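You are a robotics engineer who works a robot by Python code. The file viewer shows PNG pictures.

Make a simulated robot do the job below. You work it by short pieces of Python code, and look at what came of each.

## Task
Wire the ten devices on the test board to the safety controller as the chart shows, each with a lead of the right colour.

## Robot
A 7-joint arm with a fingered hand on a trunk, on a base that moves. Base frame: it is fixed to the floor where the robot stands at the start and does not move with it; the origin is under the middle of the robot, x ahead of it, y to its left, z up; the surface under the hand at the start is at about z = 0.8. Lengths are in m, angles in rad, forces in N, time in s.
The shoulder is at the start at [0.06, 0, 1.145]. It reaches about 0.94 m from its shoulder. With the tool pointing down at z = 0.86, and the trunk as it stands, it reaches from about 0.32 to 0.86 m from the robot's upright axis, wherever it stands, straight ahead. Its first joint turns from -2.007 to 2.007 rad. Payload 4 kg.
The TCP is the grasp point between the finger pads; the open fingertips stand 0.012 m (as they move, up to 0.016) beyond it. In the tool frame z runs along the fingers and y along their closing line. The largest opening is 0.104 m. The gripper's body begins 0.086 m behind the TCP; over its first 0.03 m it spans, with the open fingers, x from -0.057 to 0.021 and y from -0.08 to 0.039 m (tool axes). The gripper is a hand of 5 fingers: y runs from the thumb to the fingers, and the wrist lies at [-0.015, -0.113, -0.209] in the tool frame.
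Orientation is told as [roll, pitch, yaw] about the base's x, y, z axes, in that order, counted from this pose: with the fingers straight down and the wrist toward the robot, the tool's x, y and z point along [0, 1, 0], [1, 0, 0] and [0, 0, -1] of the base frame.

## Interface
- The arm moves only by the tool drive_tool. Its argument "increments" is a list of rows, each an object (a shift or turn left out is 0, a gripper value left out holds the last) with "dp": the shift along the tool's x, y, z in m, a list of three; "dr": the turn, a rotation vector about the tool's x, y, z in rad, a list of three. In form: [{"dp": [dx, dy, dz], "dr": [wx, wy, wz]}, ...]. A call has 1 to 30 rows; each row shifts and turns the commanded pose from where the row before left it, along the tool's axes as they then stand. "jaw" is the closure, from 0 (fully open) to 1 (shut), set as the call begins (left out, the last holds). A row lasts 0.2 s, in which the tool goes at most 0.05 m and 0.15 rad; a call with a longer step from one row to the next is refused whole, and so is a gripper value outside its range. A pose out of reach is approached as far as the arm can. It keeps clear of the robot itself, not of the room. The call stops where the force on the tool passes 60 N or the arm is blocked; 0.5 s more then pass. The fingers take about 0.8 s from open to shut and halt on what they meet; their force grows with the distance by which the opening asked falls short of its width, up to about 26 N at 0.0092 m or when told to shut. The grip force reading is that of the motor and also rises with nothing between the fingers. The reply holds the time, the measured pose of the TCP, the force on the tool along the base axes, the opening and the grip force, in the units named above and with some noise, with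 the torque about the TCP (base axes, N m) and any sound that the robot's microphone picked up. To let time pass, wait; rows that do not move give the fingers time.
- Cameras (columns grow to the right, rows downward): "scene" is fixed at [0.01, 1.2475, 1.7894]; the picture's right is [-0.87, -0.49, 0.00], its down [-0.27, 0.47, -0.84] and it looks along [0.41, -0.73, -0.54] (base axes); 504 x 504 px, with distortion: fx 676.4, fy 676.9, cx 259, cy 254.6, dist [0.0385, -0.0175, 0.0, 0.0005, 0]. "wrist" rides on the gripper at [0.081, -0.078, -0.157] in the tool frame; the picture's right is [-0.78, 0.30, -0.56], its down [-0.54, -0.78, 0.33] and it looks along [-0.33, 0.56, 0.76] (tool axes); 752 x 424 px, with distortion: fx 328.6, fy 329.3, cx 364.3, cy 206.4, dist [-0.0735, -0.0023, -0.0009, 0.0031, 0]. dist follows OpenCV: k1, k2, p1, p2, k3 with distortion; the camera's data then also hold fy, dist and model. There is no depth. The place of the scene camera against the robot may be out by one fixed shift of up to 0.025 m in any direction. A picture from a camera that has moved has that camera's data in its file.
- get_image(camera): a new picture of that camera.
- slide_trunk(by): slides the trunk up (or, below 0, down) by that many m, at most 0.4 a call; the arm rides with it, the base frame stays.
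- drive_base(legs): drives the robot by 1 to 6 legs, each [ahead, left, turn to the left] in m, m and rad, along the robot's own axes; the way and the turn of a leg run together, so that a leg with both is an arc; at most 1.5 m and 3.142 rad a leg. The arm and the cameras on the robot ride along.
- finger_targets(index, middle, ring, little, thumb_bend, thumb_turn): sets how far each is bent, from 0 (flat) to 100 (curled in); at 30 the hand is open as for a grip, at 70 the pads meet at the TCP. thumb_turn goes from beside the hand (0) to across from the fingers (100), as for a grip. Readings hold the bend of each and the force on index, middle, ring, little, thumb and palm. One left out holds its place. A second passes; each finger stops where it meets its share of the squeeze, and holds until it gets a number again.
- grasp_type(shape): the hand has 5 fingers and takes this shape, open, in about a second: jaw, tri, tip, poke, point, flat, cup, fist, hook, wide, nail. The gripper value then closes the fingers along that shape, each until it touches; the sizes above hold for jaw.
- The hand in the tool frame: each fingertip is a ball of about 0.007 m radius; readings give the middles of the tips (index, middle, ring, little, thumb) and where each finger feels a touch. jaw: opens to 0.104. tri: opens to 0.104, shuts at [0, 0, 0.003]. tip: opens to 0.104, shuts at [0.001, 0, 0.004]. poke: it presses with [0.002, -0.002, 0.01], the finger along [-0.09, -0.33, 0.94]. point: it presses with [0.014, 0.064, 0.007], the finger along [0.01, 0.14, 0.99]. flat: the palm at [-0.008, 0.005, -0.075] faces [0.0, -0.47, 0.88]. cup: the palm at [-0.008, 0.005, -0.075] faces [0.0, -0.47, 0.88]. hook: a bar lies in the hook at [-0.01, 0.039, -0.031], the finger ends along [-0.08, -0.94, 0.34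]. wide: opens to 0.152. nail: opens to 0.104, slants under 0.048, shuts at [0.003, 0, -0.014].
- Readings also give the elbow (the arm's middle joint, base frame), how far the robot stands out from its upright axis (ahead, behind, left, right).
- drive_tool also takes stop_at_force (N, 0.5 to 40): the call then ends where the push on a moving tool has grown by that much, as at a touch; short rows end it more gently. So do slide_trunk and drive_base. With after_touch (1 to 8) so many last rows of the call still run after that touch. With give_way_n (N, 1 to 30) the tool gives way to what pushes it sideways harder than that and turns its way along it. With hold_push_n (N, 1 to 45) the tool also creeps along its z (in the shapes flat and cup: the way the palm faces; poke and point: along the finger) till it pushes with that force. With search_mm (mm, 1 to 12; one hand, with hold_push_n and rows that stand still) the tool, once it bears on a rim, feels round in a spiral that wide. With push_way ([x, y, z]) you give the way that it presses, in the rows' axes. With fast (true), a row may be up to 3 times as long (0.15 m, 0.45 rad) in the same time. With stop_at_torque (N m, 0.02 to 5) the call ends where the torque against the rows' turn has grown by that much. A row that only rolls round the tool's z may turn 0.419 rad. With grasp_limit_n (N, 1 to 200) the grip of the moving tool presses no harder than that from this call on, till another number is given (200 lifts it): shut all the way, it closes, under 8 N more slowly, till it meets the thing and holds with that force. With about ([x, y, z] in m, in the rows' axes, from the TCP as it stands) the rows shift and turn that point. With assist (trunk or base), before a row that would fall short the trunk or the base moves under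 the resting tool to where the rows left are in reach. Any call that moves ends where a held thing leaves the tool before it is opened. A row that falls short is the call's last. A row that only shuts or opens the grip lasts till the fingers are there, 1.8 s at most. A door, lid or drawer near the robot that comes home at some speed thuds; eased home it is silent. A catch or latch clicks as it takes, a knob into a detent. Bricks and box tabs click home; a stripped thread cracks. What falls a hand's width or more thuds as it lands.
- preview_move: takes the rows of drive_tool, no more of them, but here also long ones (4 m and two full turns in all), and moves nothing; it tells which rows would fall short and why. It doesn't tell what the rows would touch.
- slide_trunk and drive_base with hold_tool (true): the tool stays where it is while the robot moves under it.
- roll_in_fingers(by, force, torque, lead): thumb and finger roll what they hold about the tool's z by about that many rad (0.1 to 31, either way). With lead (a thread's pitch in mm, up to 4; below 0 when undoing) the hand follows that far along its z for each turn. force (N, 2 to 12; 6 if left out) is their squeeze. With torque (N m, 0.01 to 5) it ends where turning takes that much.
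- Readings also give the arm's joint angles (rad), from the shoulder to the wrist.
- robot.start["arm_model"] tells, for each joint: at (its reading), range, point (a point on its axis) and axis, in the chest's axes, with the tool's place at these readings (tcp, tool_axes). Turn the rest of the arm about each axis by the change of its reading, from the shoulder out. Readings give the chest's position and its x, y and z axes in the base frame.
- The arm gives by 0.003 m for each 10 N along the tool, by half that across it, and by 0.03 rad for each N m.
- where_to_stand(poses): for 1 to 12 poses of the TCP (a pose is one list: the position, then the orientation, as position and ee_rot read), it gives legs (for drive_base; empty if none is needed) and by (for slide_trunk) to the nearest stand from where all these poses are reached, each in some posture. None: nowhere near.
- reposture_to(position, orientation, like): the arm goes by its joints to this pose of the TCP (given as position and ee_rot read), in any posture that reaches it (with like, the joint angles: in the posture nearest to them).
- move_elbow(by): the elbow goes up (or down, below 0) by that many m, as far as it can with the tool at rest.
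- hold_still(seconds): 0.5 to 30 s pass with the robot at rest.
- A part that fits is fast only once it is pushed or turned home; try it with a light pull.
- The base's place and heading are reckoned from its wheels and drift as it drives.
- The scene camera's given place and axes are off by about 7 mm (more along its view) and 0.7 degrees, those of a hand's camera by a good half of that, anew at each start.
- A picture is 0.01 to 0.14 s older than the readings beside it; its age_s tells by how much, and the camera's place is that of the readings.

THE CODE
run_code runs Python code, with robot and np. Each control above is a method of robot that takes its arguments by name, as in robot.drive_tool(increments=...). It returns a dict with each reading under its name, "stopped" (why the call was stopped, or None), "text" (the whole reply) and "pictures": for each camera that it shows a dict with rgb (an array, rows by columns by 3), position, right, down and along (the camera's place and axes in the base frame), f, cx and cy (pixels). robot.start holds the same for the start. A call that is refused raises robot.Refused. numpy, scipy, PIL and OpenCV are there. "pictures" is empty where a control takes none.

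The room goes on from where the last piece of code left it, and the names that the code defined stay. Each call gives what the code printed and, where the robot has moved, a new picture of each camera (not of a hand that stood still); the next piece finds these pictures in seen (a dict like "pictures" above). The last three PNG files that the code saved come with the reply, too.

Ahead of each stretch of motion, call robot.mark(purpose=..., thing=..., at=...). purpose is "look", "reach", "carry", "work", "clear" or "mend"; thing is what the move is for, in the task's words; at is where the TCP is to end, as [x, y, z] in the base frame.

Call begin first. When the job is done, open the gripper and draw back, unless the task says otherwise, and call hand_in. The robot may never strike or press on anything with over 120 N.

Request:
begin()

```text
The code runs in /workdir/runs/start0.
t: 0.0
position: [0.4806, -0.0276, 1.2174]
ee_rot: [0.0, -0.002, 0.0]
ft_force: [0.4, 0.1, 0.8]
moment: [0.0, 0.02, 0.03]
finger_gap: 0.1039
grip_force: 0.1
shape: jaw
bend: [30.0, 30.0, 30.0, 30.0, 30.0, 97.0]
finger forces: [0.0, 0.0, 0.0, 0.0, 0.1, 0.1]
fingertips: [[0.0061, 0.0587, 0.0036], [-0.0109, 0.0586, 0.0039], [-0.0282, 0.0589, -0.0001], [-0.0425, 0.0572, -0.0189], [-0.0005, -0.0586, 0.0021]]
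joint angles: [0.103, -0.099, -0.035, 1.859, 0.119, 0.745, -0.201]
elbow: [0.0257, 0.0038, 1.4955]
trunk travel left (down, up): [-0.725, 0.265]
robot x, y, heading: [-0.0, 0.0004, 0.002]
stands out: [0.556, 0.276, 0.276, 0.276]
chest position: [0.0013, 0.0006, 1.1459]
chest axes: [[1.0, 0.0, -0.0006], [0.0, 1.0, -0.0006], [0.0006, 0.0006, 1.0]]
at 0 s; pictures: scene, wrist
```

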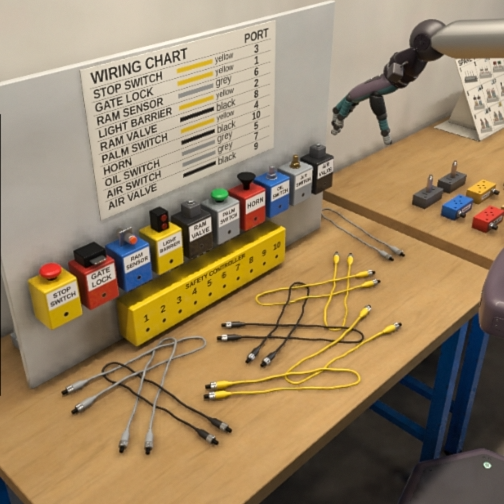

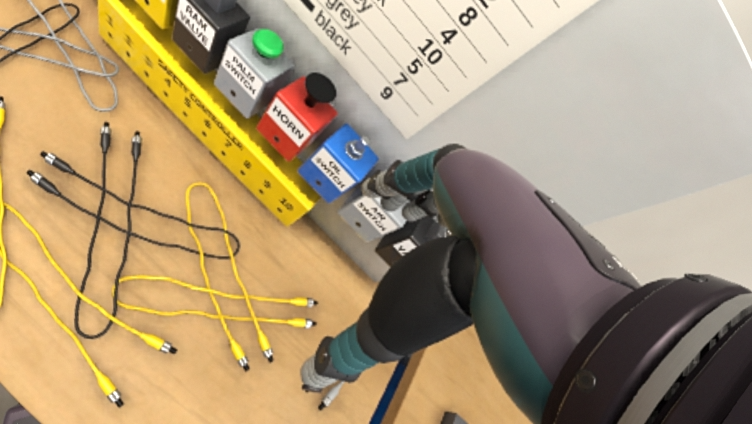

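```python
import cv2, json
from PIL import Image
S=robot.start
print(S.keys())
for k,v in S['pictures'].items():
    print(k,{a:(b if a!='rgb' else b.shape) for a,b in v.items()})
print(S['arm_model'])
print(S['text'])
def up(img,box,s,name):
    x0,y0,x1,y1=box
    im=cv2.resize(img[y0:y1,x0:x1],None,fx=s,fy=s,interpolation=cv2.INTER_CUBIC)
    Image.fromarray(im).save(name)
sc=S['pictures']['scene']['rgb']; wr=S['pictures']['wrist']['rgb']
up(sc,(60,10,300,230),5,'a.png')
up(sc,(10,130,350,360),4,'b.png')
up(sc,(40,190,430,480),3,'c.png')
```

```text
dict_keys(['stopped', 'text', 't', 'position', 'ee_rot', 'ft_force', 'moment', 'finger_gap', 'grip_force', 'shape', 'bend', 'finger forces', 'fingertips', 'joint angles', 'elbow', 'trunk travel left (down, up)', 'robot x, y, heading', 'stands out', 'chest position', 'chest axes', 'pictures', 'arm_model'])
scene {'position': array([0.01  , 1.2475, 1.7894]), 'right': array([-0.8713, -0.4908,  0.    ]), 'down': array([-0.2661,  0.4723, -0.8403]), 'along': array([ 0.4124, -0.7321, -0.5421]), 'f': 676.4, 'cx': 259.0, 'cy': 254.6, 'fy': 676.9, 'dist': array([ 0.0385, -0.0175,  0.    ,  0.0005,  0.    ]), 'model': 'radial', 'age_s': 0.095, 'rgb': (504, 504, 3)}
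wrist {'position': array([0.4024, 0.0531, 1.3735]), 'right': array([ 0.2961, -0.7761,  0.5567]), 'down': array([-0.7772, -0.5347, -0.3319]), 'along': array([ 0.5553, -0.3344, -0.7615]), 'f': 328.6, 'cx': 364.3, 'cy': 206.4, 'fy': 329.3, 'dist': array([-0.0735, -0.0023, -0.0009,  0.0031,  0.    ]), 'model': 'radial', 'age_s': 0.033, 'rgb': (424, 752, 3)}
{'at': [0.1028, -0.10001, -0.03578, 1.85912, 0.11851, 0.74491, -0.20019], 'range': [[-1.95477, 1.95477], [-0.31416, 2.70526], [-2.56563, 2.56563], [0.03491, 2.6529], [-2.86234, 2.86234], [-2.00713, 2.00713], [-3.00197, 3.00197]], 'point': [[0.0593, -0.0006, -0.0998], [0.0593, -0.0006, 0.0002], [0.0488, 0.0004, 0.1046], [0.0243, 0.0028, 0.3484], [0.1333, -0.0123, 0.3275], [0.3649, -0.0444, 0.283], [0.407, -0.0444, 0.2271]], 'axis': [[0.0006, 0.0006, -1.0], [0.1027, 0.9947, 0.0006], [-0.1, 0.0097, 0.9949], [0.1379, 0.9904, 0.0042], [0.9731, -0.1347, -0.1867], [0.1587, 0.98, 0.1203], [0.6024, 0.0004, -0.7982]], 'slides': [False, False, False, False, False, False, False], 'tcp': [0.4785, -0.0293, 0.0739], 'tool_axes': [[0.0, 1.0, 0.0005], [1.0, 0.0, 0.0007], [0.0007, 0.0005, -1.0]]}
t: 0.0
position: [0.4806, -0.0276, 1.2174]
ee_rot: [0.0, -0.002, 0.0]
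ft_force: [0.4, 0.1, 0.8]
moment: [0.0, 0.02, 0.03]
finger_gap: 0.1039
grip_force: 0.1
shape: jaw
bend: [30.0, 30.0, 30.0, 30.0, 30.0, 97.0]
finger forces: [0.0, 0.0, 0.0, 0.0, 0.1, 0.1]
fingertips: [[0.0061, 0.0587, 0.0036], [-0.0109, 0.0586, 0.0039], [-0.0282, 0.0589, -0.0001], [-0.0425, 0.0572, -0.0189], [-0.0005, -0.0586, 0.0021]]
joint angles: [0.103, -0.099, -0.035, 1.859, 0.119, 0.745, -0.201]
elbow: [0.0257, 0.0038, 1.4955]
trunk travel left (down, up): [-0.725, 0.265]
robot x, y, heading: [-0.0, 0.0004, 0.002]
stands out: [0.556, 0.276, 0.276, 0.276]
chest position: [0.0013, 0.0006, 1.1459]
chest axes: [[1.0, 0.0, -0.0006], [0.0, 1.0, -0.0006], [0.0006, 0.0006, 1.0]]
at 0 s; pictures: a.png, b.png, c.png
```

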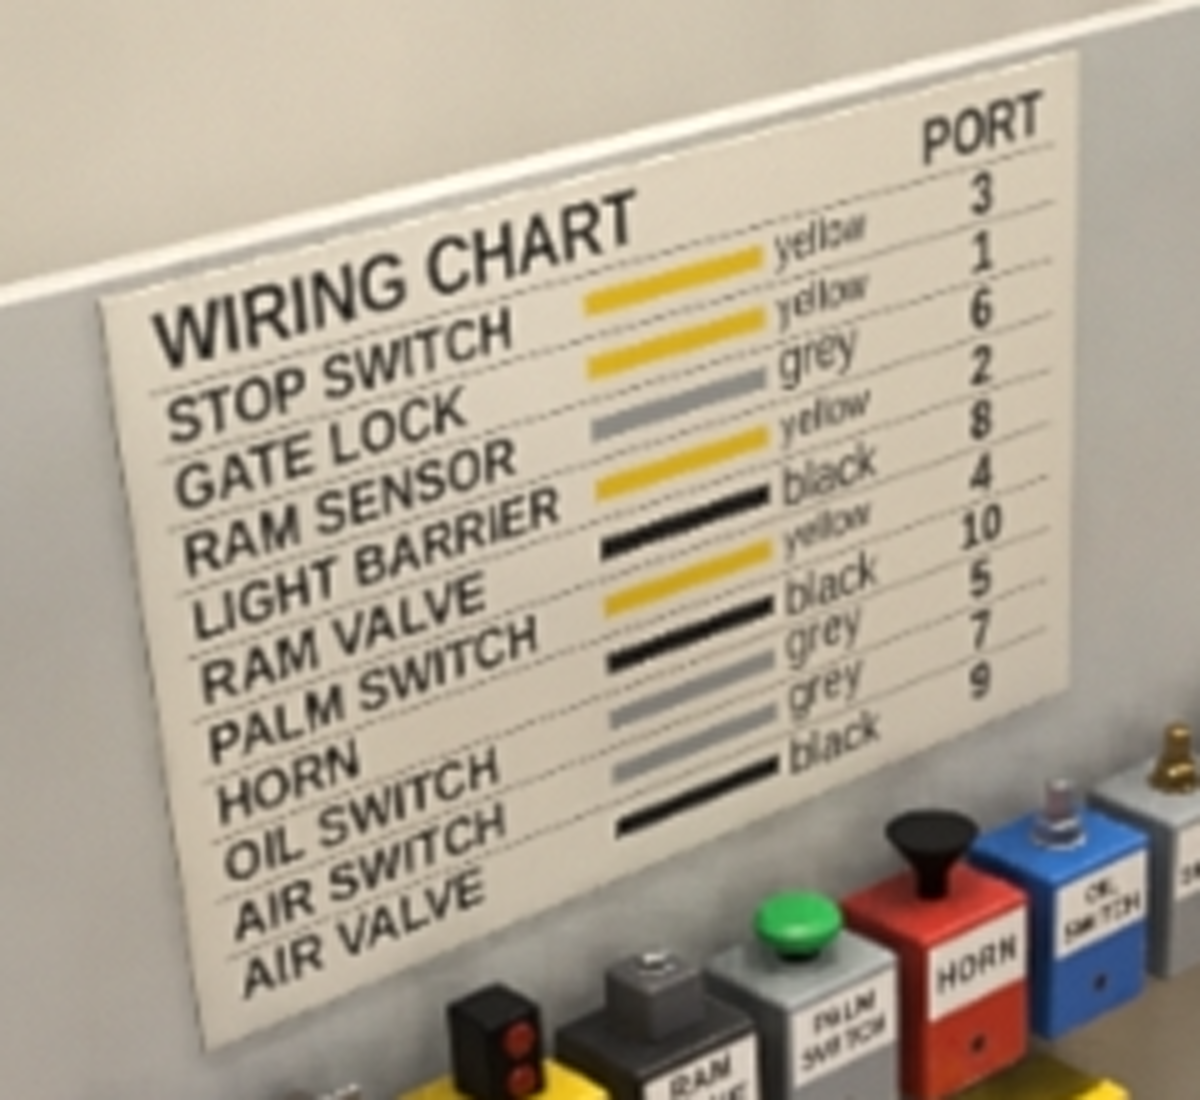

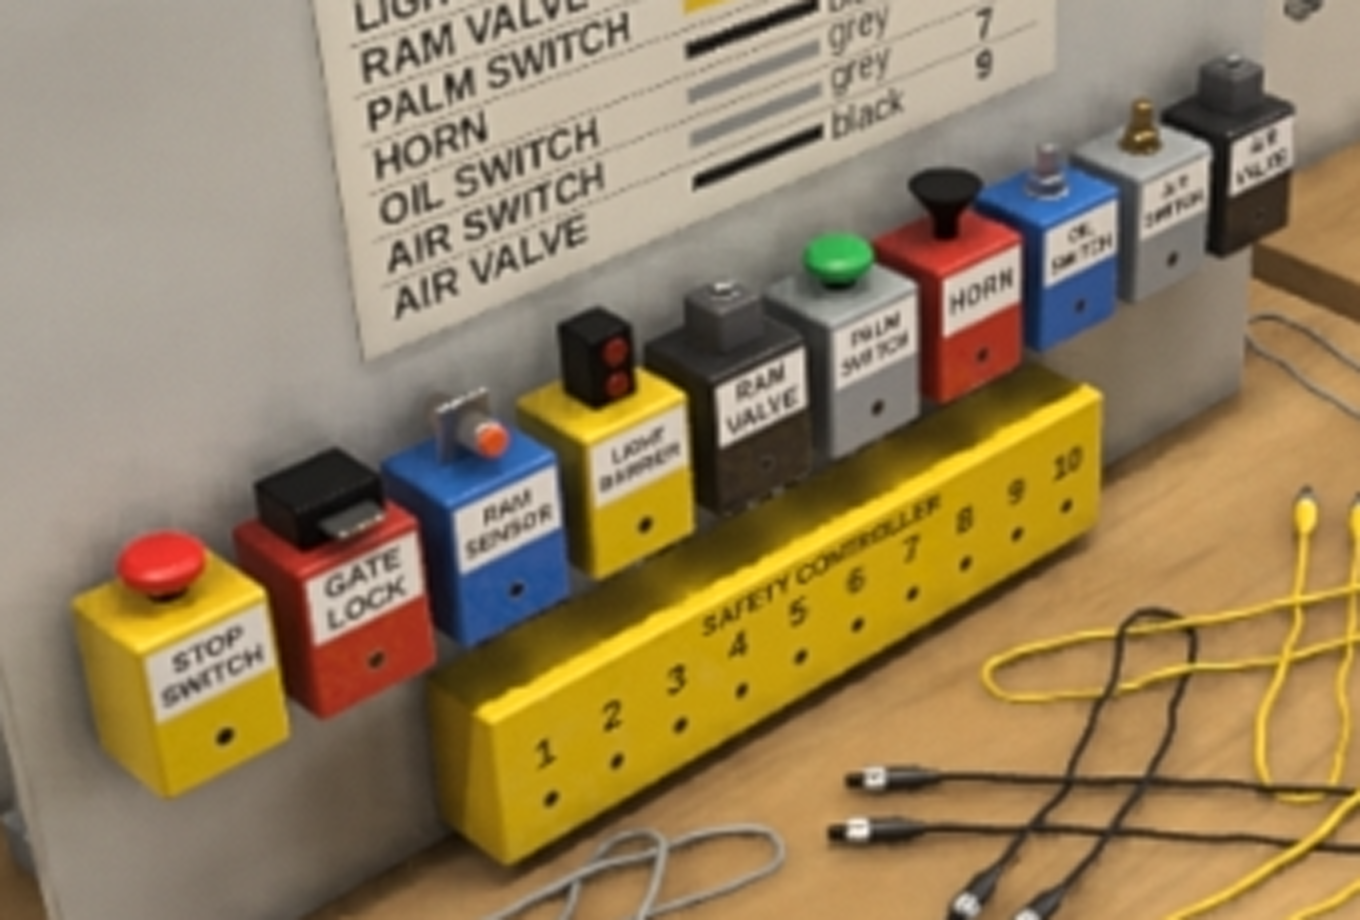

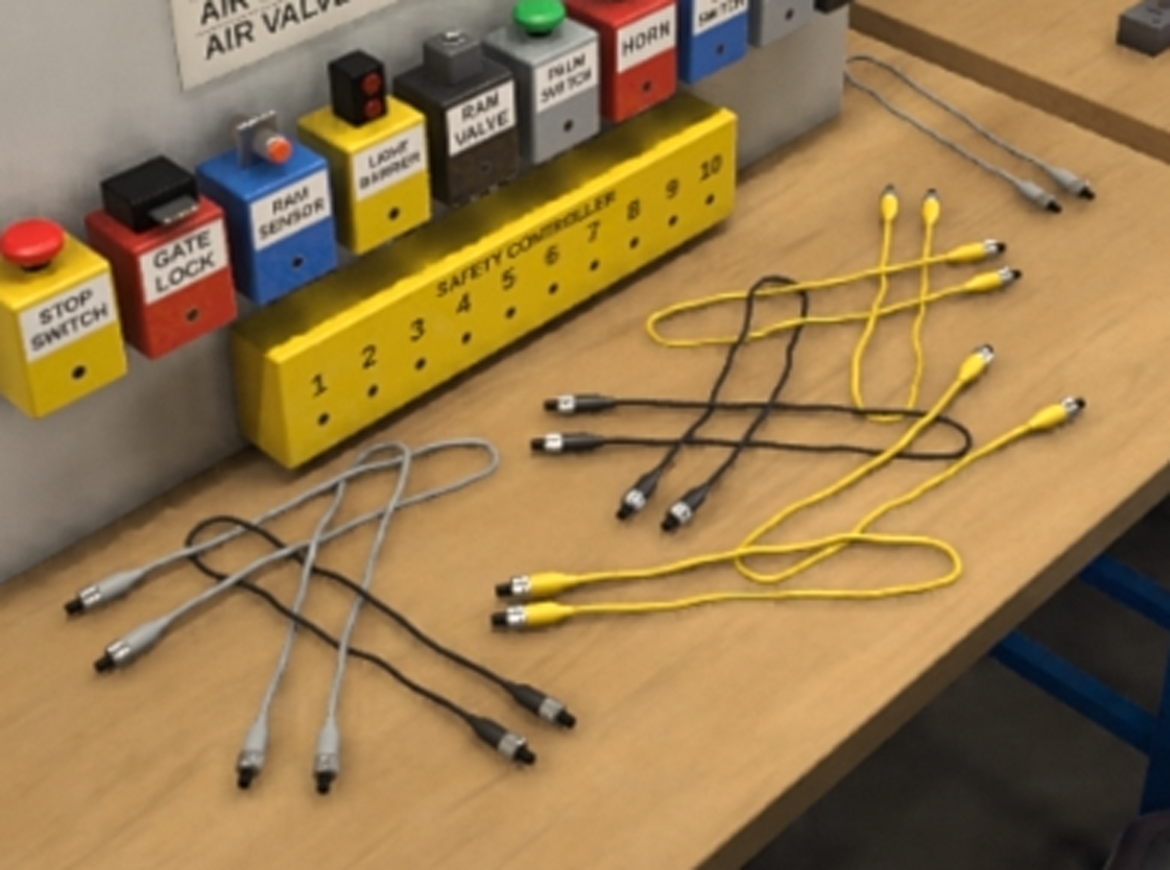

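```python
import time
def getimg(cam,n=1):
    acc=None
    for i in range(n):
        r=robot.get_image(camera=cam)
        p=r['pictures'][cam] if 'pictures' in r else r
        acc=p['rgb'].astype(float) if acc is None else acc+p['rgb']
    p=dict(p); p['rgb']=np.clip(acc/n+.5,0,255).astype(np.uint8)
    return p
t0=time.time()
r=robot.get_image(camera='wrist'); print(r.keys(), r.get('text'), time.time()-t0)
P0s=getimg('scene',6); P0w=getimg('wrist',6)
print(time.time()-t0)
up(P0w['rgb'],(80,0,440,290),4,'a.png')
up(P0w['rgb'],(0,80,380,424),3.5,'b.png')
up(P0s['rgb'],(0,0,504,504),2.5,'c.png')
```

```text
dict_keys(['stopped', 'text', 'taken', 'pictures']) taken 1.524488925933838
12.34008526802063
at 0 s; pictures: a.png, b.png, c.png
```

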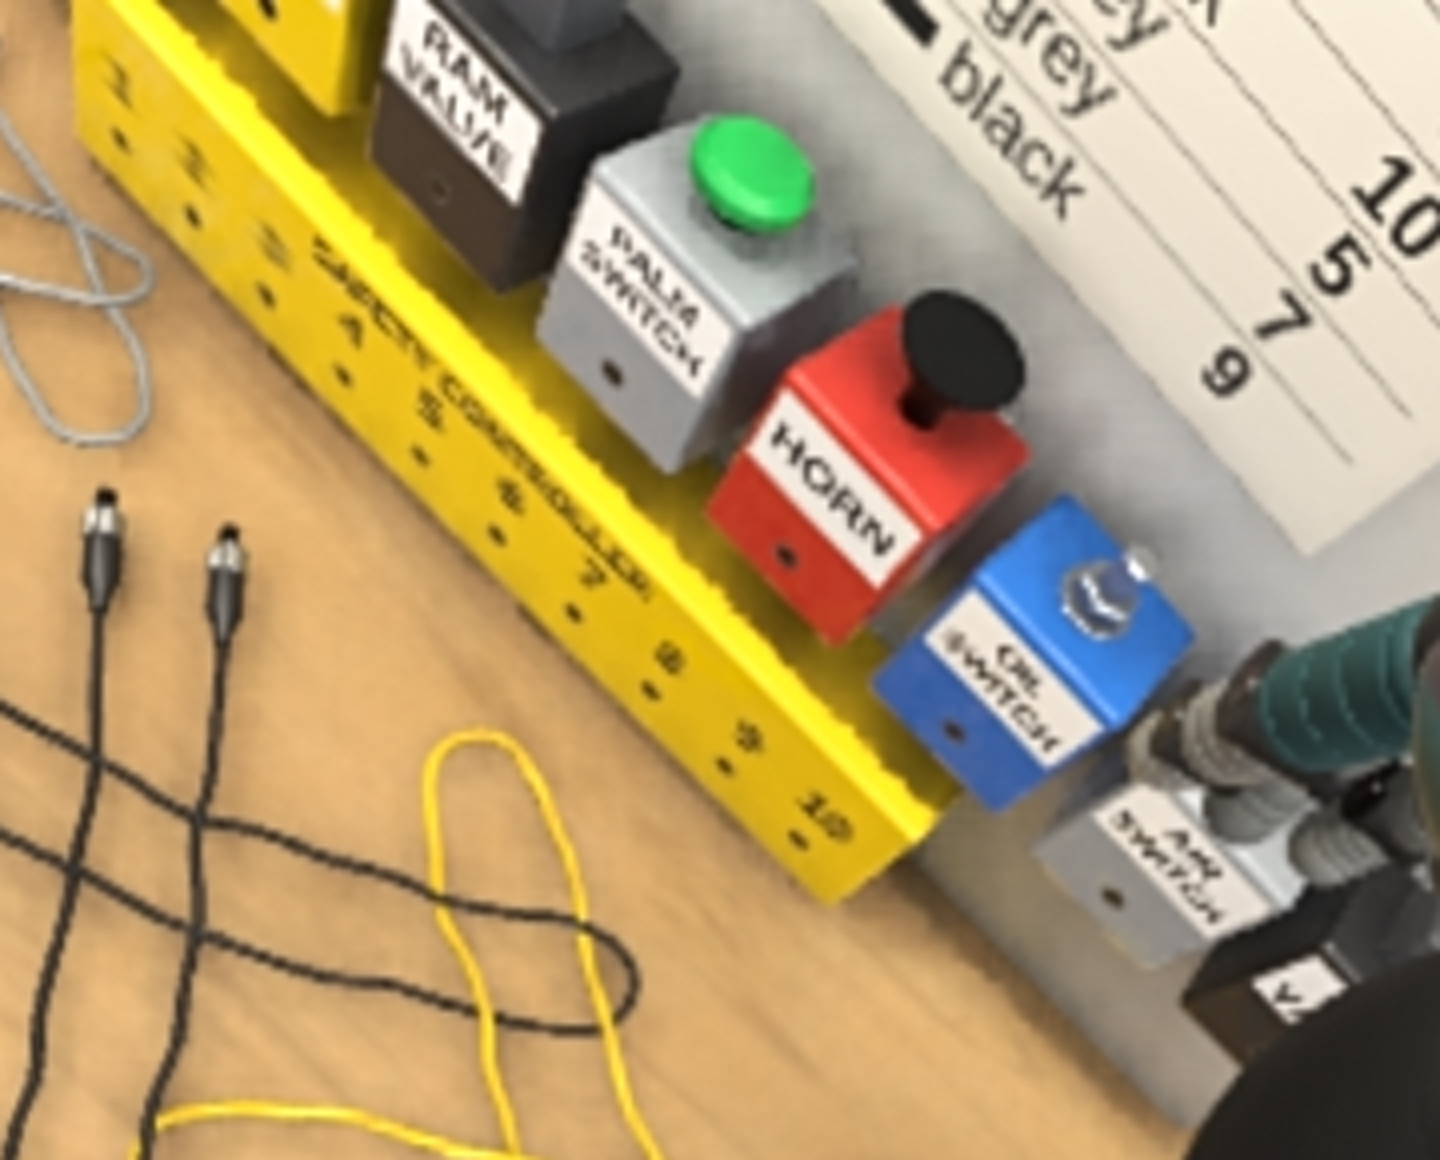

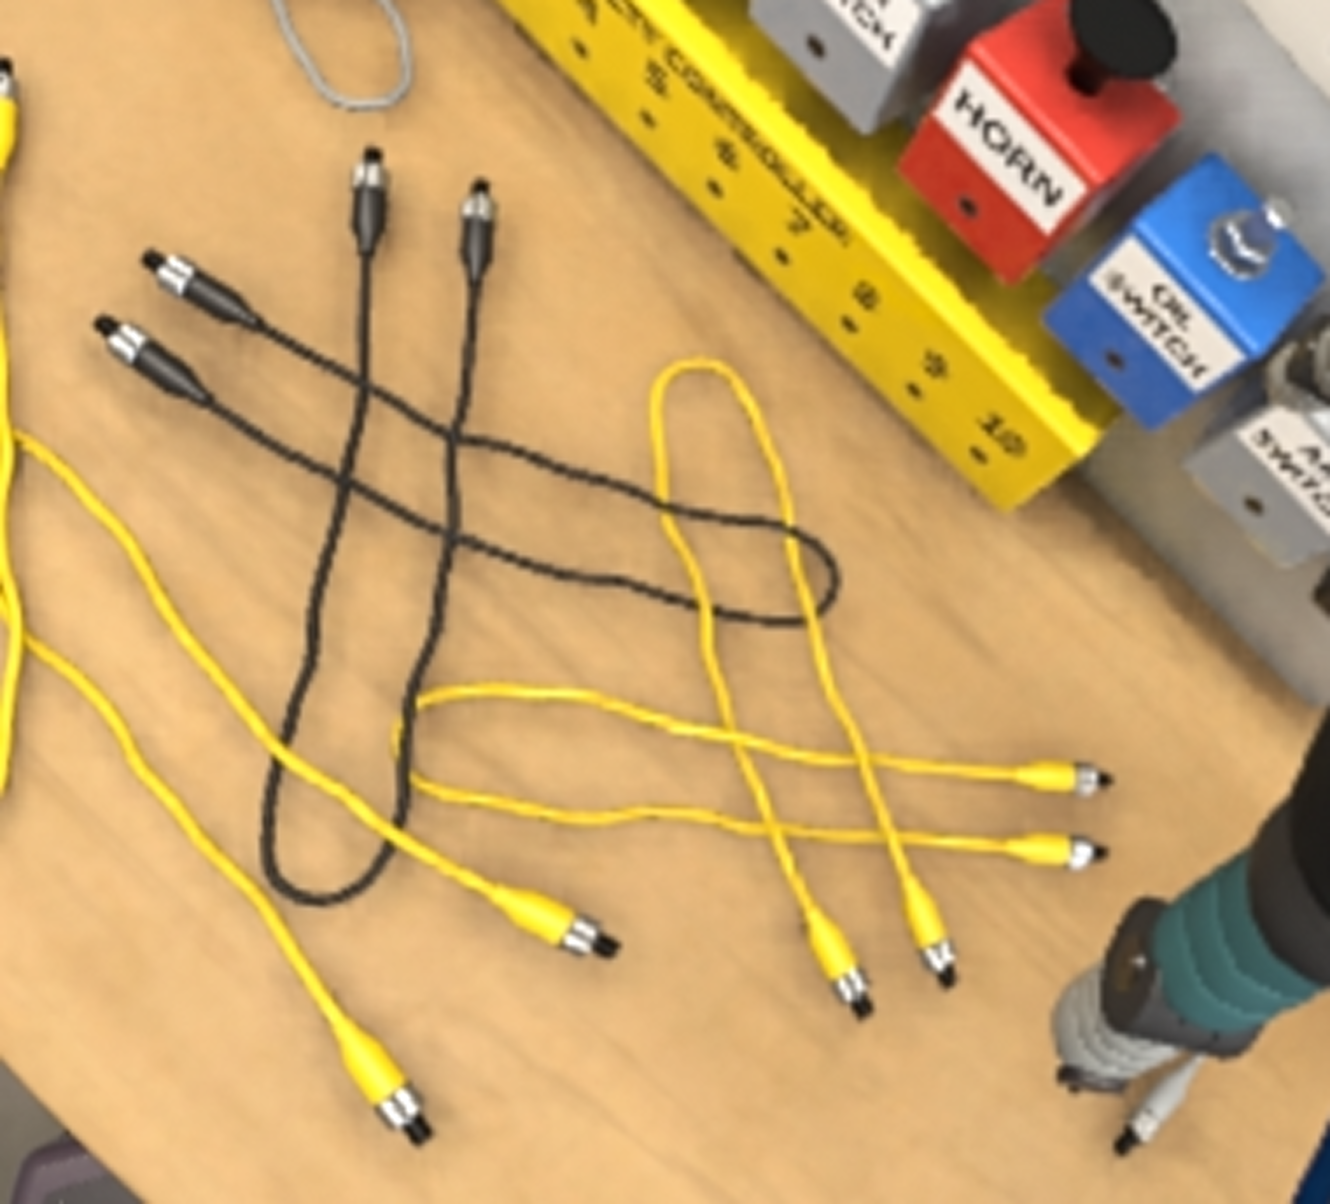

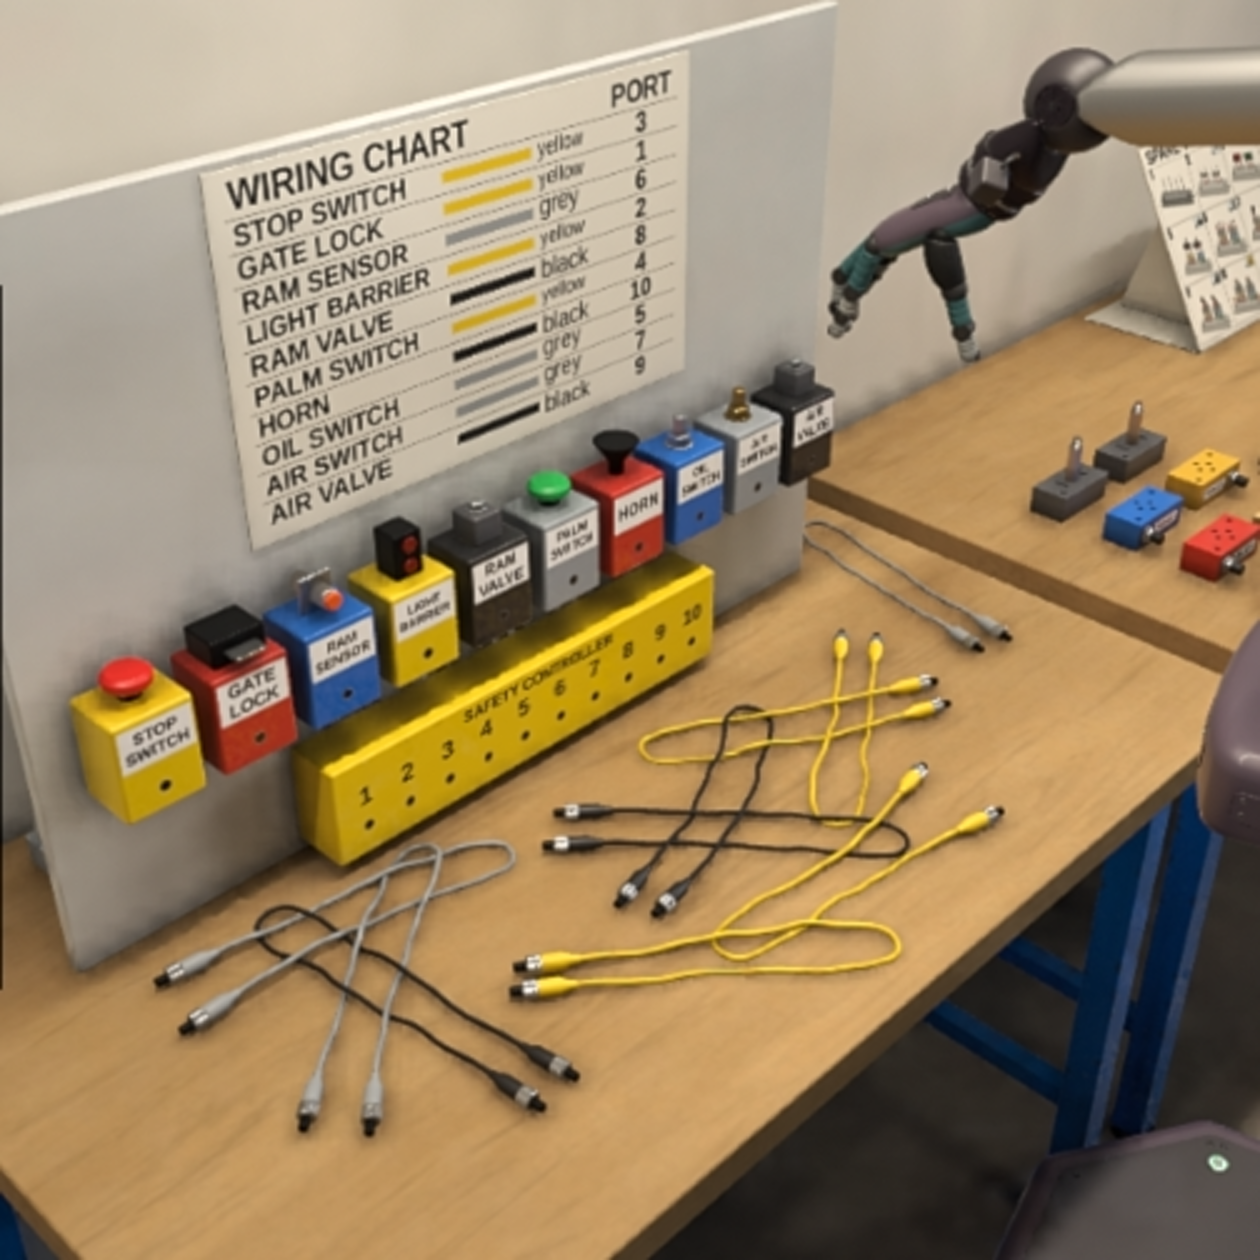

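```python
from scipy.spatial.transform import Rotation as Rot
from scipy.optimize import least_squares
np.set_printoptions(precision=4,suppress=True,linewidth=160)
def Kof(p): return np.array([[p['f'],0,p['cx']],[0,p['fy'],p['cy']],[0,0,1.]])
def Rof(p):
    M=np.array([p['right'],p['down'],p['along']]).T
    U,_,Vt=np.linalg.svd(M); return U@Vt
def ray(p,uv):
    x=cv2.undistortPointsIter(np.array([[uv]],float),Kof(p),np.array(p['dist'],float),None,None,(3,50,1e-9))[0,0]
    d=Rof(p)@np.array([x[0],x[1],1.]); return np.array(p['position'],float),d/np.linalg.norm(d)
def proj(p,X):
    X=np.atleast_2d(X); Xc=(X-p['position'])@Rof(p)
    x=Xc[:,0]/Xc[:,2]; y=Xc[:,1]/Xc[:,2]; k1,k2,p1,p2,k3=p['dist']; r2=x*x+y*y
    f=1+k1*r2+k2*r2**2+k3*r2**3
    xd=x*f+2*p1*x*y+p2*(r2+2*x*x); yd=y*f+p1*(r2+2*y*y)+2*p2*x*y
    return np.stack([p['f']*xd+p['cx'],p['fy']*yd+p['cy']],1)
def onz(p,uv,z):
    o,d=ray(p,uv); return o+d*(z-o[2])/d[2]
def tri(obs):
    A=np.zeros((3,3));b=np.zeros(3);rs=[]
    for p,uv in obs:
        o,d=ray(p,uv); M=np.eye(3)-np.outer(d,d); A+=M;b+=M@o; rs.append((o,M))
    X=np.linalg.solve(A,b); return X,[np.linalg.norm(M@(X-o)) for o,M in rs]
def darkc(img,uv,r=3,show=False):
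    g=img.astype(float).sum(2)/3
    u,v=int(round(uv[0])),int(round(uv[1]))
    for it in range(2):
        w=g[v-r:v+r+1,u-r:u+r+1]
        bg=np.median(np.r_[w[0],w[-1],w[:,0],w[:,-1]])
        d=np.clip(bg-w-0.25*(bg-w.min()),0,None)
        yy,xx=np.mgrid[v-r:v+r+1,u-r:u+r+1]
        c=np.array([(d*xx).sum(),(d*yy).sum()])/d.sum()
        u,v=int(round(c[0])),int(round(c[1]))
    return c
def f4(x,y,ox,oy,s): return ((x+.5)/s-.5+ox,(y+.5)/s-.5+oy)
sp=[(551,799),(617,761),(681,725),(741,691),(800,656),(857,624),(912,593),(965,563),(1017,534),(1067,506)]
sd=[(225,736),(375,659),(516,589),(645,524),(766,463),(877,407),(982,355),(1080,305),(1172,259),(1259,215)]
wp=[(120,140),(193,216),(266,296),(343,376),(420,456),(497,535),(573,612),(651,690),(725,766),(798,840)]
wd={3:(267,8),4:(439,190),5:(612,373),6:(786,555),7:(953,730),8:(1112,896)}
SP=[darkc(P0s['rgb'],f4(*q,10,130,4)) for q in sp]
SD=[darkc(P0s['rgb'],f4(*q,10,130,4)) if i not in(4,9) else np.array(f4(*q,10,130,4)) for i,q in enumerate(sd)]
WP=[darkc(P0w['rgb'],f4(*q,80,0,4)) for q in wp]
WD={i:(darkc(P0w['rgb'],f4(*q,80,0,4)) if i>4 else np.array(f4(*q,80,0,4))) for i,q in wd.items()}
for i in range(10): print('port',i+1,*tri([(P0s,SP[i]),(P0w,WP[i])]))
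for i in WD: print('dev',i,*tri([(P0s,SD[i]),(P0w,WD[i])]))
# plug tips
pt=[((549,405),(481,187)),((536,444),(373,155)),((624,514),(151,260)),((668,526),(104,324)),((988,349),(610,946)),((1080,403),(422,1133)),((1001,247),(949,978)),((1016,274),(865,1009)),((890,187),(1105,779)),((931,191),(1102,852)),((1056,208),(1122,1145))]
for a,b in pt: print(*tri([(P0s,f4(*a,40,190,3)),(P0w,f4(*b,0,80,3.5))]))
```

```text
port 1 [0.7791 0.3675 0.8544] [np.float64(0.005343707573276221), np.float64(0.005343707573276479)]
port 2 [0.7674 0.3237 0.8549] [np.float64(0.0050795409347386), np.float64(0.005079540934739036)]
port 3 [0.7555 0.28   0.8551] [np.float64(0.005022628607481035), np.float64(0.005022628607481129)]
port 4 [0.7439 0.236  0.8551] [np.float64(0.004842191068477239), np.float64(0.004842191068477268)]
port 5 [0.732  0.1922 0.8557] [np.float64(0.00468621772647984), np.float64(0.004686217726479792)]
port 6 [0.7202 0.1489 0.8558] [np.float64(0.0044534008431638406), np.float64(0.00445340084316381)]
port 7 [0.7084 0.1054 0.8563] [np.float64(0.004236373037743525), np.float64(0.004236373037743647)]
port 8 [0.6968 0.0618 0.8565] [np.float64(0.004148462551701967), np.float64(0.004148462551702041)]
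port 9 [0.6846 0.0189 0.8576] [np.float64(0.0038483827288052536), np.float64(0.0038483827288051295)]
port 10 [ 0.6729 -0.024   0.8581] [np.float64(0.003743368541293327), np.float64(0.0037433685412938135)]
dev 3 [0.759  0.2918 0.9943] [np.float64(0.00586331776147943), np.float64(0.00586331776147944)]
dev 4 [0.7369 0.2095 0.9952] [np.float64(0.0054186130986564355), np.float64(0.0054186130986564555)]
dev 5 [0.7147 0.1288 0.9958] [np.float64(0.004926030629919447), np.float64(0.00492603062991956)]
dev 6 [0.6925 0.0477 0.9967] [np.float64(0.00463621047600321), np.float64(0.004636210476003368)]
dev 7 [ 0.6702 -0.0326  0.9976] [np.float64(0.004172785490838368), np.float64(0.004172785490838103)]
dev 8 [ 0.6474 -0.1119  0.9994] [np.float64(0.0038146027067052155), np.float64(0.003814602706705259)]
[0.6717 0.2352 0.8188] [np.float64(0.003667041738685076), np.float64(0.003667041738685078)]
[0.656  0.2784 0.8185] [np.float64(0.0036362081343511584), np.float64(0.0036362081343511905)]
[0.5619 0.3113 0.8177] [np.float64(0.003051423774552406), np.float64(0.0030514237745524935)]
[0.5293 0.3064 0.8174] [np.float64(0.0026078974434329888), np.float64(0.00260789744343305)]
[0.4107 0.0066 0.8207] [np.float64(0.0002925243677259919), np.float64(0.0002925243677261137)]
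[0.3256 0.034  0.8193] [np.float64(0.00017733729556678425), np.float64(0.00017733729556684177)]
[ 0.4531 -0.1309  0.8218] [np.float64(0.0006578673775988821), np.float64(0.0006578673775989693)]
[ 0.428  -0.1012  0.8208] [np.float64(0.0008584619003802267), np.float64(0.0008584619003803028)]
[ 0.5683 -0.1636  0.8268] [np.float64(0.0022490999085895843), np.float64(0.002249099908589318)]
[ 0.5351 -0.1769  0.8259] [np.float64(0.0021000038085513583), np.float64(0.0021000038085513396)]
[ 0.4289 -0.2439  0.8063] [np.float64(0.014800467748940048), np.float64(0.014800467748939982)]
at 0 s; pictures: none, as the robot has not moved
```

```python
def adj(p,dp,dr):
    q=dict(p); R=Rot.from_rotvec(dr).as_matrix()@Rof(p)
    q['position']=np.array(p['position'])+dp; q['right'],q['down'],q['along']=R.T; return q
def sockets(b):
    # b: x,y,yaw,zp,zd,pitch_p,pitch_d,dn,ds
    n=np.array([np.cos(b[2]),np.sin(b[2]),0]); l=np.array([-n[1],n[0],0]); c=np.array([b[0],b[1],0])
    P=np.array([c+l*(4.5-i)*b[5]+[0,0,b[3]] for i in range(10)])
    D=np.array([c+n*b[7]+l*((4.5-i)*b[6]+b[8])+[0,0,b[4]] for i in range(10)])
    return P,D,n,l
tipobs=[(f4(*a,40,190,3),f4(*b,0,80,3.5)) for a,b in pt[:-1]]
def res0(x):
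    s=adj(P0s,x[0:3],x[3:6]); w=adj(P0w,x[6:9],x[9:12]); P,D,n,l=sockets(x[12:21]); zt=x[21]
    r=[x[0:3]/.015,x[3:6]/.01,x[6:9]/.003,x[9:12]/.006]
    r+=[(proj(s,P)-SP).ravel()/.2,(proj(s,D)-SD).ravel()/.3,(proj(w,P)-WP).ravel()/.2]
    for i in WD: r.append((proj(w,D[i])[0]-WD[i])/.3)
    for a,b in tipobs: r.append((proj(w,onz(s,a,zt))[0]-b)/1.)
    return np.concatenate(r)
x0=np.r_[np.zeros(12),.726,.17,-.265,.856,.996,.045,.084,0,0,.818]
o=least_squares(res0,x0); x=o.x; print(x,2*o.cost); print(np.sqrt(np.diag(np.linalg.inv(o.jac.T@o.jac))))
SC=adj(P0s,x[0:3],x[3:6]); B=x[12:21].copy(); ZP=x[21]
PORT,DEV,N,L=sockets(B); C0=np.array([B[0],B[1],0]); Z=np.array([0,0,1.])
def W(a,s,z): return C0+N*a+L*s+Z*z     # board frame -> base
def Bf(X): X=np.asarray(X)-C0; return np.array([X@N,X@L,X[2]])
def topview(p,z,a0=.1,a1=-.5,s0=.75,s1=-.65,res=1000,grid=.1):
    aa=np.arange(a0,a1,-1/res); ss=np.arange(s0,s1,-1/res)
    A,Sg=np.meshgrid(aa,ss,indexing='ij')
    X=C0+A[...,None]*N+Sg[...,None]*L+Z*z
    uv=proj(p,X.reshape(-1,3)).reshape(len(aa),len(ss),2).astype(np.float32)
    im=cv2.remap(p['rgb'],uv[...,0],uv[...,1],cv2.INTER_CUBIC)
    if grid:
        for a in np.arange(np.ceil(a1/grid),np.floor(a0/grid)+1)*grid:
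            y=int(round((a0-a)*res)); cv2.putText(im,'%.2f'%a,(0,y),0,.4,(0,0,255),1)
            for s in np.arange(np.ceil(s1/grid),np.floor(s0/grid)+1)*grid:
                cv2.drawMarker(im,(int(round((s0-s)*res)),y),(0,0,255),0,5,1)
        for s in np.arange(np.ceil(s1/grid),np.floor(s0/grid)+1)*grid:
            cv2.putText(im,'%.2f'%s,(int((s0-s)*res)-14,12),0,.4,(0,0,255),1)
    return im
Image.fromarray(topview(SC,ZP-.004)).save('a.png')
print('robot',Bf([0,0,0]))
# board geometry by triangulation
WC=adj(P0w,x[6:9],x[9:12])
for nm,a,b in [('ctrl top right front',(1100,392),(925,835)),('ctrl bottom right front',(1100,522),(830,903)),('horn top front left',(935,263),(790,378)),('horn bot front left',(943,404),(710,512)),('horn top back left',(872,238),(900,305)),('chart br',(1055,68),(1308,556)),('horn cap',(945,185),(965,348))]:
    X,e=tri([(SC,f4(*a,10,130,4)),(WC,f4(*b,80,0,4))]); print(nm,Bf(X),e[0])
```

```text
[ 0.0024  0.0062 -0.0163 -0.0061  0.0074  0.0002 -0.0001 -0.0002  0.0007 -0.0017  0.0039  0.0008  0.7258  0.1714 -0.2534  0.8431  0.9835  0.0457  0.0855
  0.001  -0.0006  0.8063] 18.345709816933983
[0.0083 0.0139 0.0062 0.0018 0.0034 0.0049 0.003  0.003  0.0029 0.0024 0.0037 0.0049 0.0054 0.0037 0.0049 0.0071 0.0057 0.0005 0.001  0.0006 0.0003 0.0074]
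robot [-0.6597 -0.3479  0.    ]
ctrl top right front [ 0.0059 -0.2396  0.9105] 0.0010695100833507034
ctrl bottom right front [ 0.0011 -0.2378  0.816 ] 0.0016068716861600877
horn top front left [ 0.0043 -0.0964  1.0519] 0.0036007230615436674
horn bot front left [ 0.003  -0.0967  0.9635] 0.0013284143079045742
horn top back left [ 0.0593 -0.0964  1.0509] 1.1800584573232716e-05
chart br [ 0.0581 -0.2491  1.1105] 0.0003465859625243901
horn cap [ 0.0319 -0.1284  1.0839] 0.0007019083231680506
at 0 s; pictures: a.png
```

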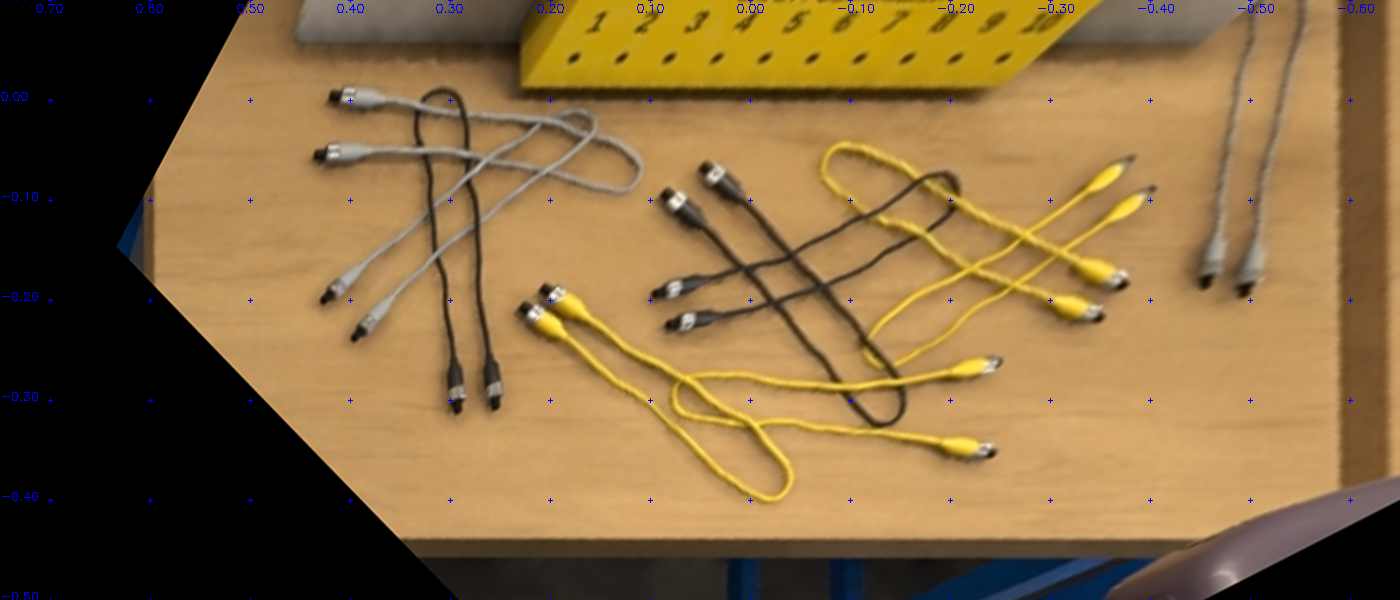

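```python
AM=S['arm_model']
def fk(q,chest=None,Rc=None):
    R=np.eye(3); t=np.zeros(3); pts=[]; axs=[]
    for i in range(7):
        p=np.array(AM['point'][i]); a=np.array(AM['axis'][i]); a=a/np.linalg.norm(a)
        pts.append(R@p+t); axs.append(R@a)
        Ri=Rot.from_rotvec(a*(q[i]-AM['at'][i])).as_matrix()
        t=R@(p-Ri@p)+t; R=R@Ri
    T=R@np.array(AM['tcp'])+t; Rt=R@np.array(AM['tool_axes']).T
    pts=np.array(pts); axs=np.array(axs)
    if chest is not None: return Rc@T+chest,Rc@Rt,pts@Rc.T+chest,axs@Rc.T
    return T,Rt,pts,axs
R0=np.array([[0,1,0],[1,0,0],[0,0,-1.]]).T
def Rtool(e): return Rot.from_euler('xyz',e).as_matrix()@R0
def eul(R): return Rot.from_matrix(R@R0.T).as_euler('xyz')
LAST=dict(S); LOG=[]
def note(r,show=True):
    global LAST
    LAST=r; LOG.append({k:v for k,v in r.items() if k!='pictures'})
    if show:
        print('t',r['t'],'stop',r['stopped'],'B',Bf(r['position']),'F',r['ft_force'],'M',r['moment'],'gap',r['finger_gap'],'grip',r['grip_force'],'ff',r['finger forces'])
        known=('t:','position','ee_rot','ft_force','moment','finger_gap','grip_force','shape','bend','finger forces','fingertips','joint angles','elbow','trunk travel','robot x','stands out','chest ')
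        for ln in r['text'].split('\n'):
            if not ln.startswith(known): print('   >',ln)
    return r
def pose(r=None):
    r=r or LAST; return np.array(r['position'],float),Rtool(r['ee_rot'])
robot.mark(purpose='reach',thing='plug of a grey lead',at=[0.45,-0.22,0.81])
r=note(robot.grasp_type(shape='tip')); print(r['text'])
```

```text
t 0.9 stop None B [-0.1878 -0.254   1.217 ] F [-1.4, 0.5, 0.3] M [0.02, 0.01, 0.0] gap 0.1031 grip 0.1 ff [0.0, 0.0, 0.0, 0.0, 0.0, 0.0]
t: 0.9
position: [0.4804, -0.0274, 1.217]
ee_rot: [-0.002, -0.001, 0.0]
ft_force: [-1.4, 0.5, 0.3]
moment: [0.02, 0.01, 0.0]
finger_gap: 0.1031
grip_force: 0.1
shape: tip
bend: [31.0, 90.0, 92.0, 92.0, 30.0, 97.0]
finger forces: [0.0, 0.0, 0.0, 0.0, 0.0, 0.0]
fingertips: [[-0.0005, 0.058, 0.0024], [-0.0086, -0.0041, -0.0421], [-0.0245, -0.0077, -0.0498], [-0.0368, -0.0093, -0.0554], [-0.0005, -0.0586, 0.0021]]
joint angles: [0.103, -0.099, -0.035, 1.861, 0.117, 0.744, -0.199]
elbow: [0.0257, 0.0038, 1.4955]
trunk travel left (down, up): [-0.725, 0.265]
robot x, y, heading: [-0.0, 0.0004, 0.002]
stands out: [0.547, 0.276, 0.276, 0.276]
chest position: [0.0013, 0.0006, 1.1459]
chest axes: [[1.0, 0.0, -0.0006], [0.0, 1.0, -0.0006], [0.0006, 0.0006, 1.0]]
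at 1 s; pictures: scene, wrist
```

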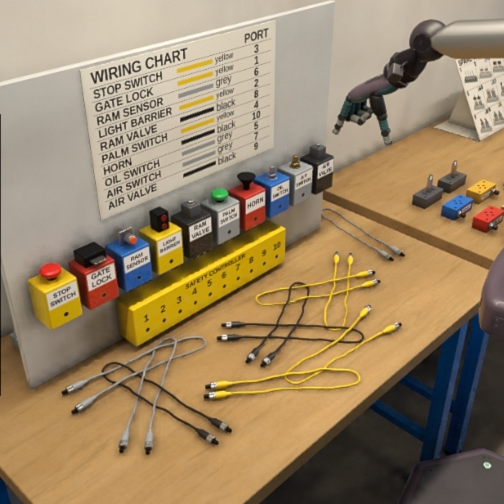

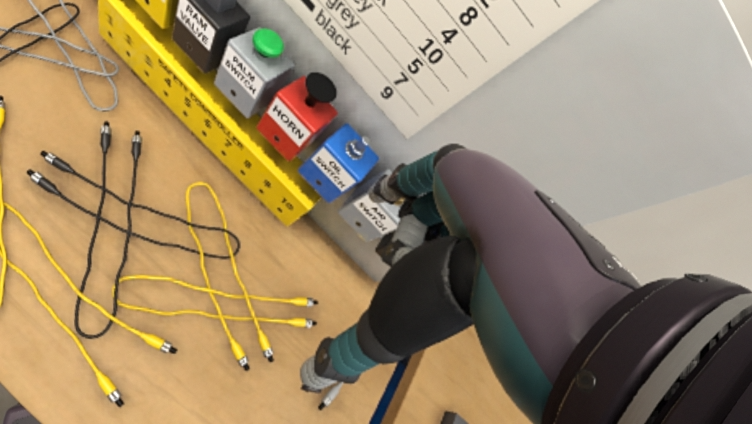

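```python
P1s=getimg('scene',5); P1w=getimg('wrist',4)
def crop(p,box,s,pts=None,lines=None,gam=1.0):
    x0,y0,x1,y1=[int(v) for v in box]; img=p['rgb'] if isinstance(p,dict) else p
    pad=cv2.copyMakeBorder(img,300,300,300,300,cv2.BORDER_CONSTANT)
    im=cv2.resize(pad[y0+300:y1+300,x0+300:x1+300],None,fx=s,fy=s,interpolation=cv2.INTER_CUBIC)
    if gam!=1: im=(255*(im/255.)**gam).astype(np.uint8)
    im=np.ascontiguousarray(im)
    tr=lambda q:(int(round(((q[0]-x0+.5)*s-.5)*16)),int(round(((q[1]-y0+.5)*s-.5)*16)))
    for q in (pts if pts is not None else []): cv2.circle(im,tr(q),32,(255,0,255),-1,cv2.LINE_AA,4)
    for ln in (lines if lines is not None else []):
        for a,b in zip(ln[:-1],ln[1:]): cv2.line(im,tr(a),tr(b),(0,255,255),1,cv2.LINE_AA,4)
    return im
def save(im,n='a.png'): Image.fromarray(im).save(n)
p,R=pose()
tp=np.array(LAST['fingertips']+[[0,0,0],[.081,-.078,-.157],[-.015,-.113,-.209]])@R.T+p
grid=[[p+R@np.array([0,y,z]) for y in(-.1,.08)] for z in (0,-.05,-.1)]+[[p+R@np.array([0,y,z]) for z in(0.01,-.1)] for y in (-.05,0,.05)]
save(crop(P1s,(320,10,460,160),7,proj(SC,tp),[proj(SC,np.array(g)) for g in grid],.7))
save(crop(P1w,(280,120,520,424),3.5,proj(P1w,tp[:6]),None,.7),'b.png')
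save(topview(adj(P1w,x[6:9],x[9:12]),ZP,a0=-.23,a1=-.39,s0=-.13,s1=-.28,res=6000,grid=.02),'c.png')
```

```text
at 1 s; pictures: a.png, b.png, c.png
```

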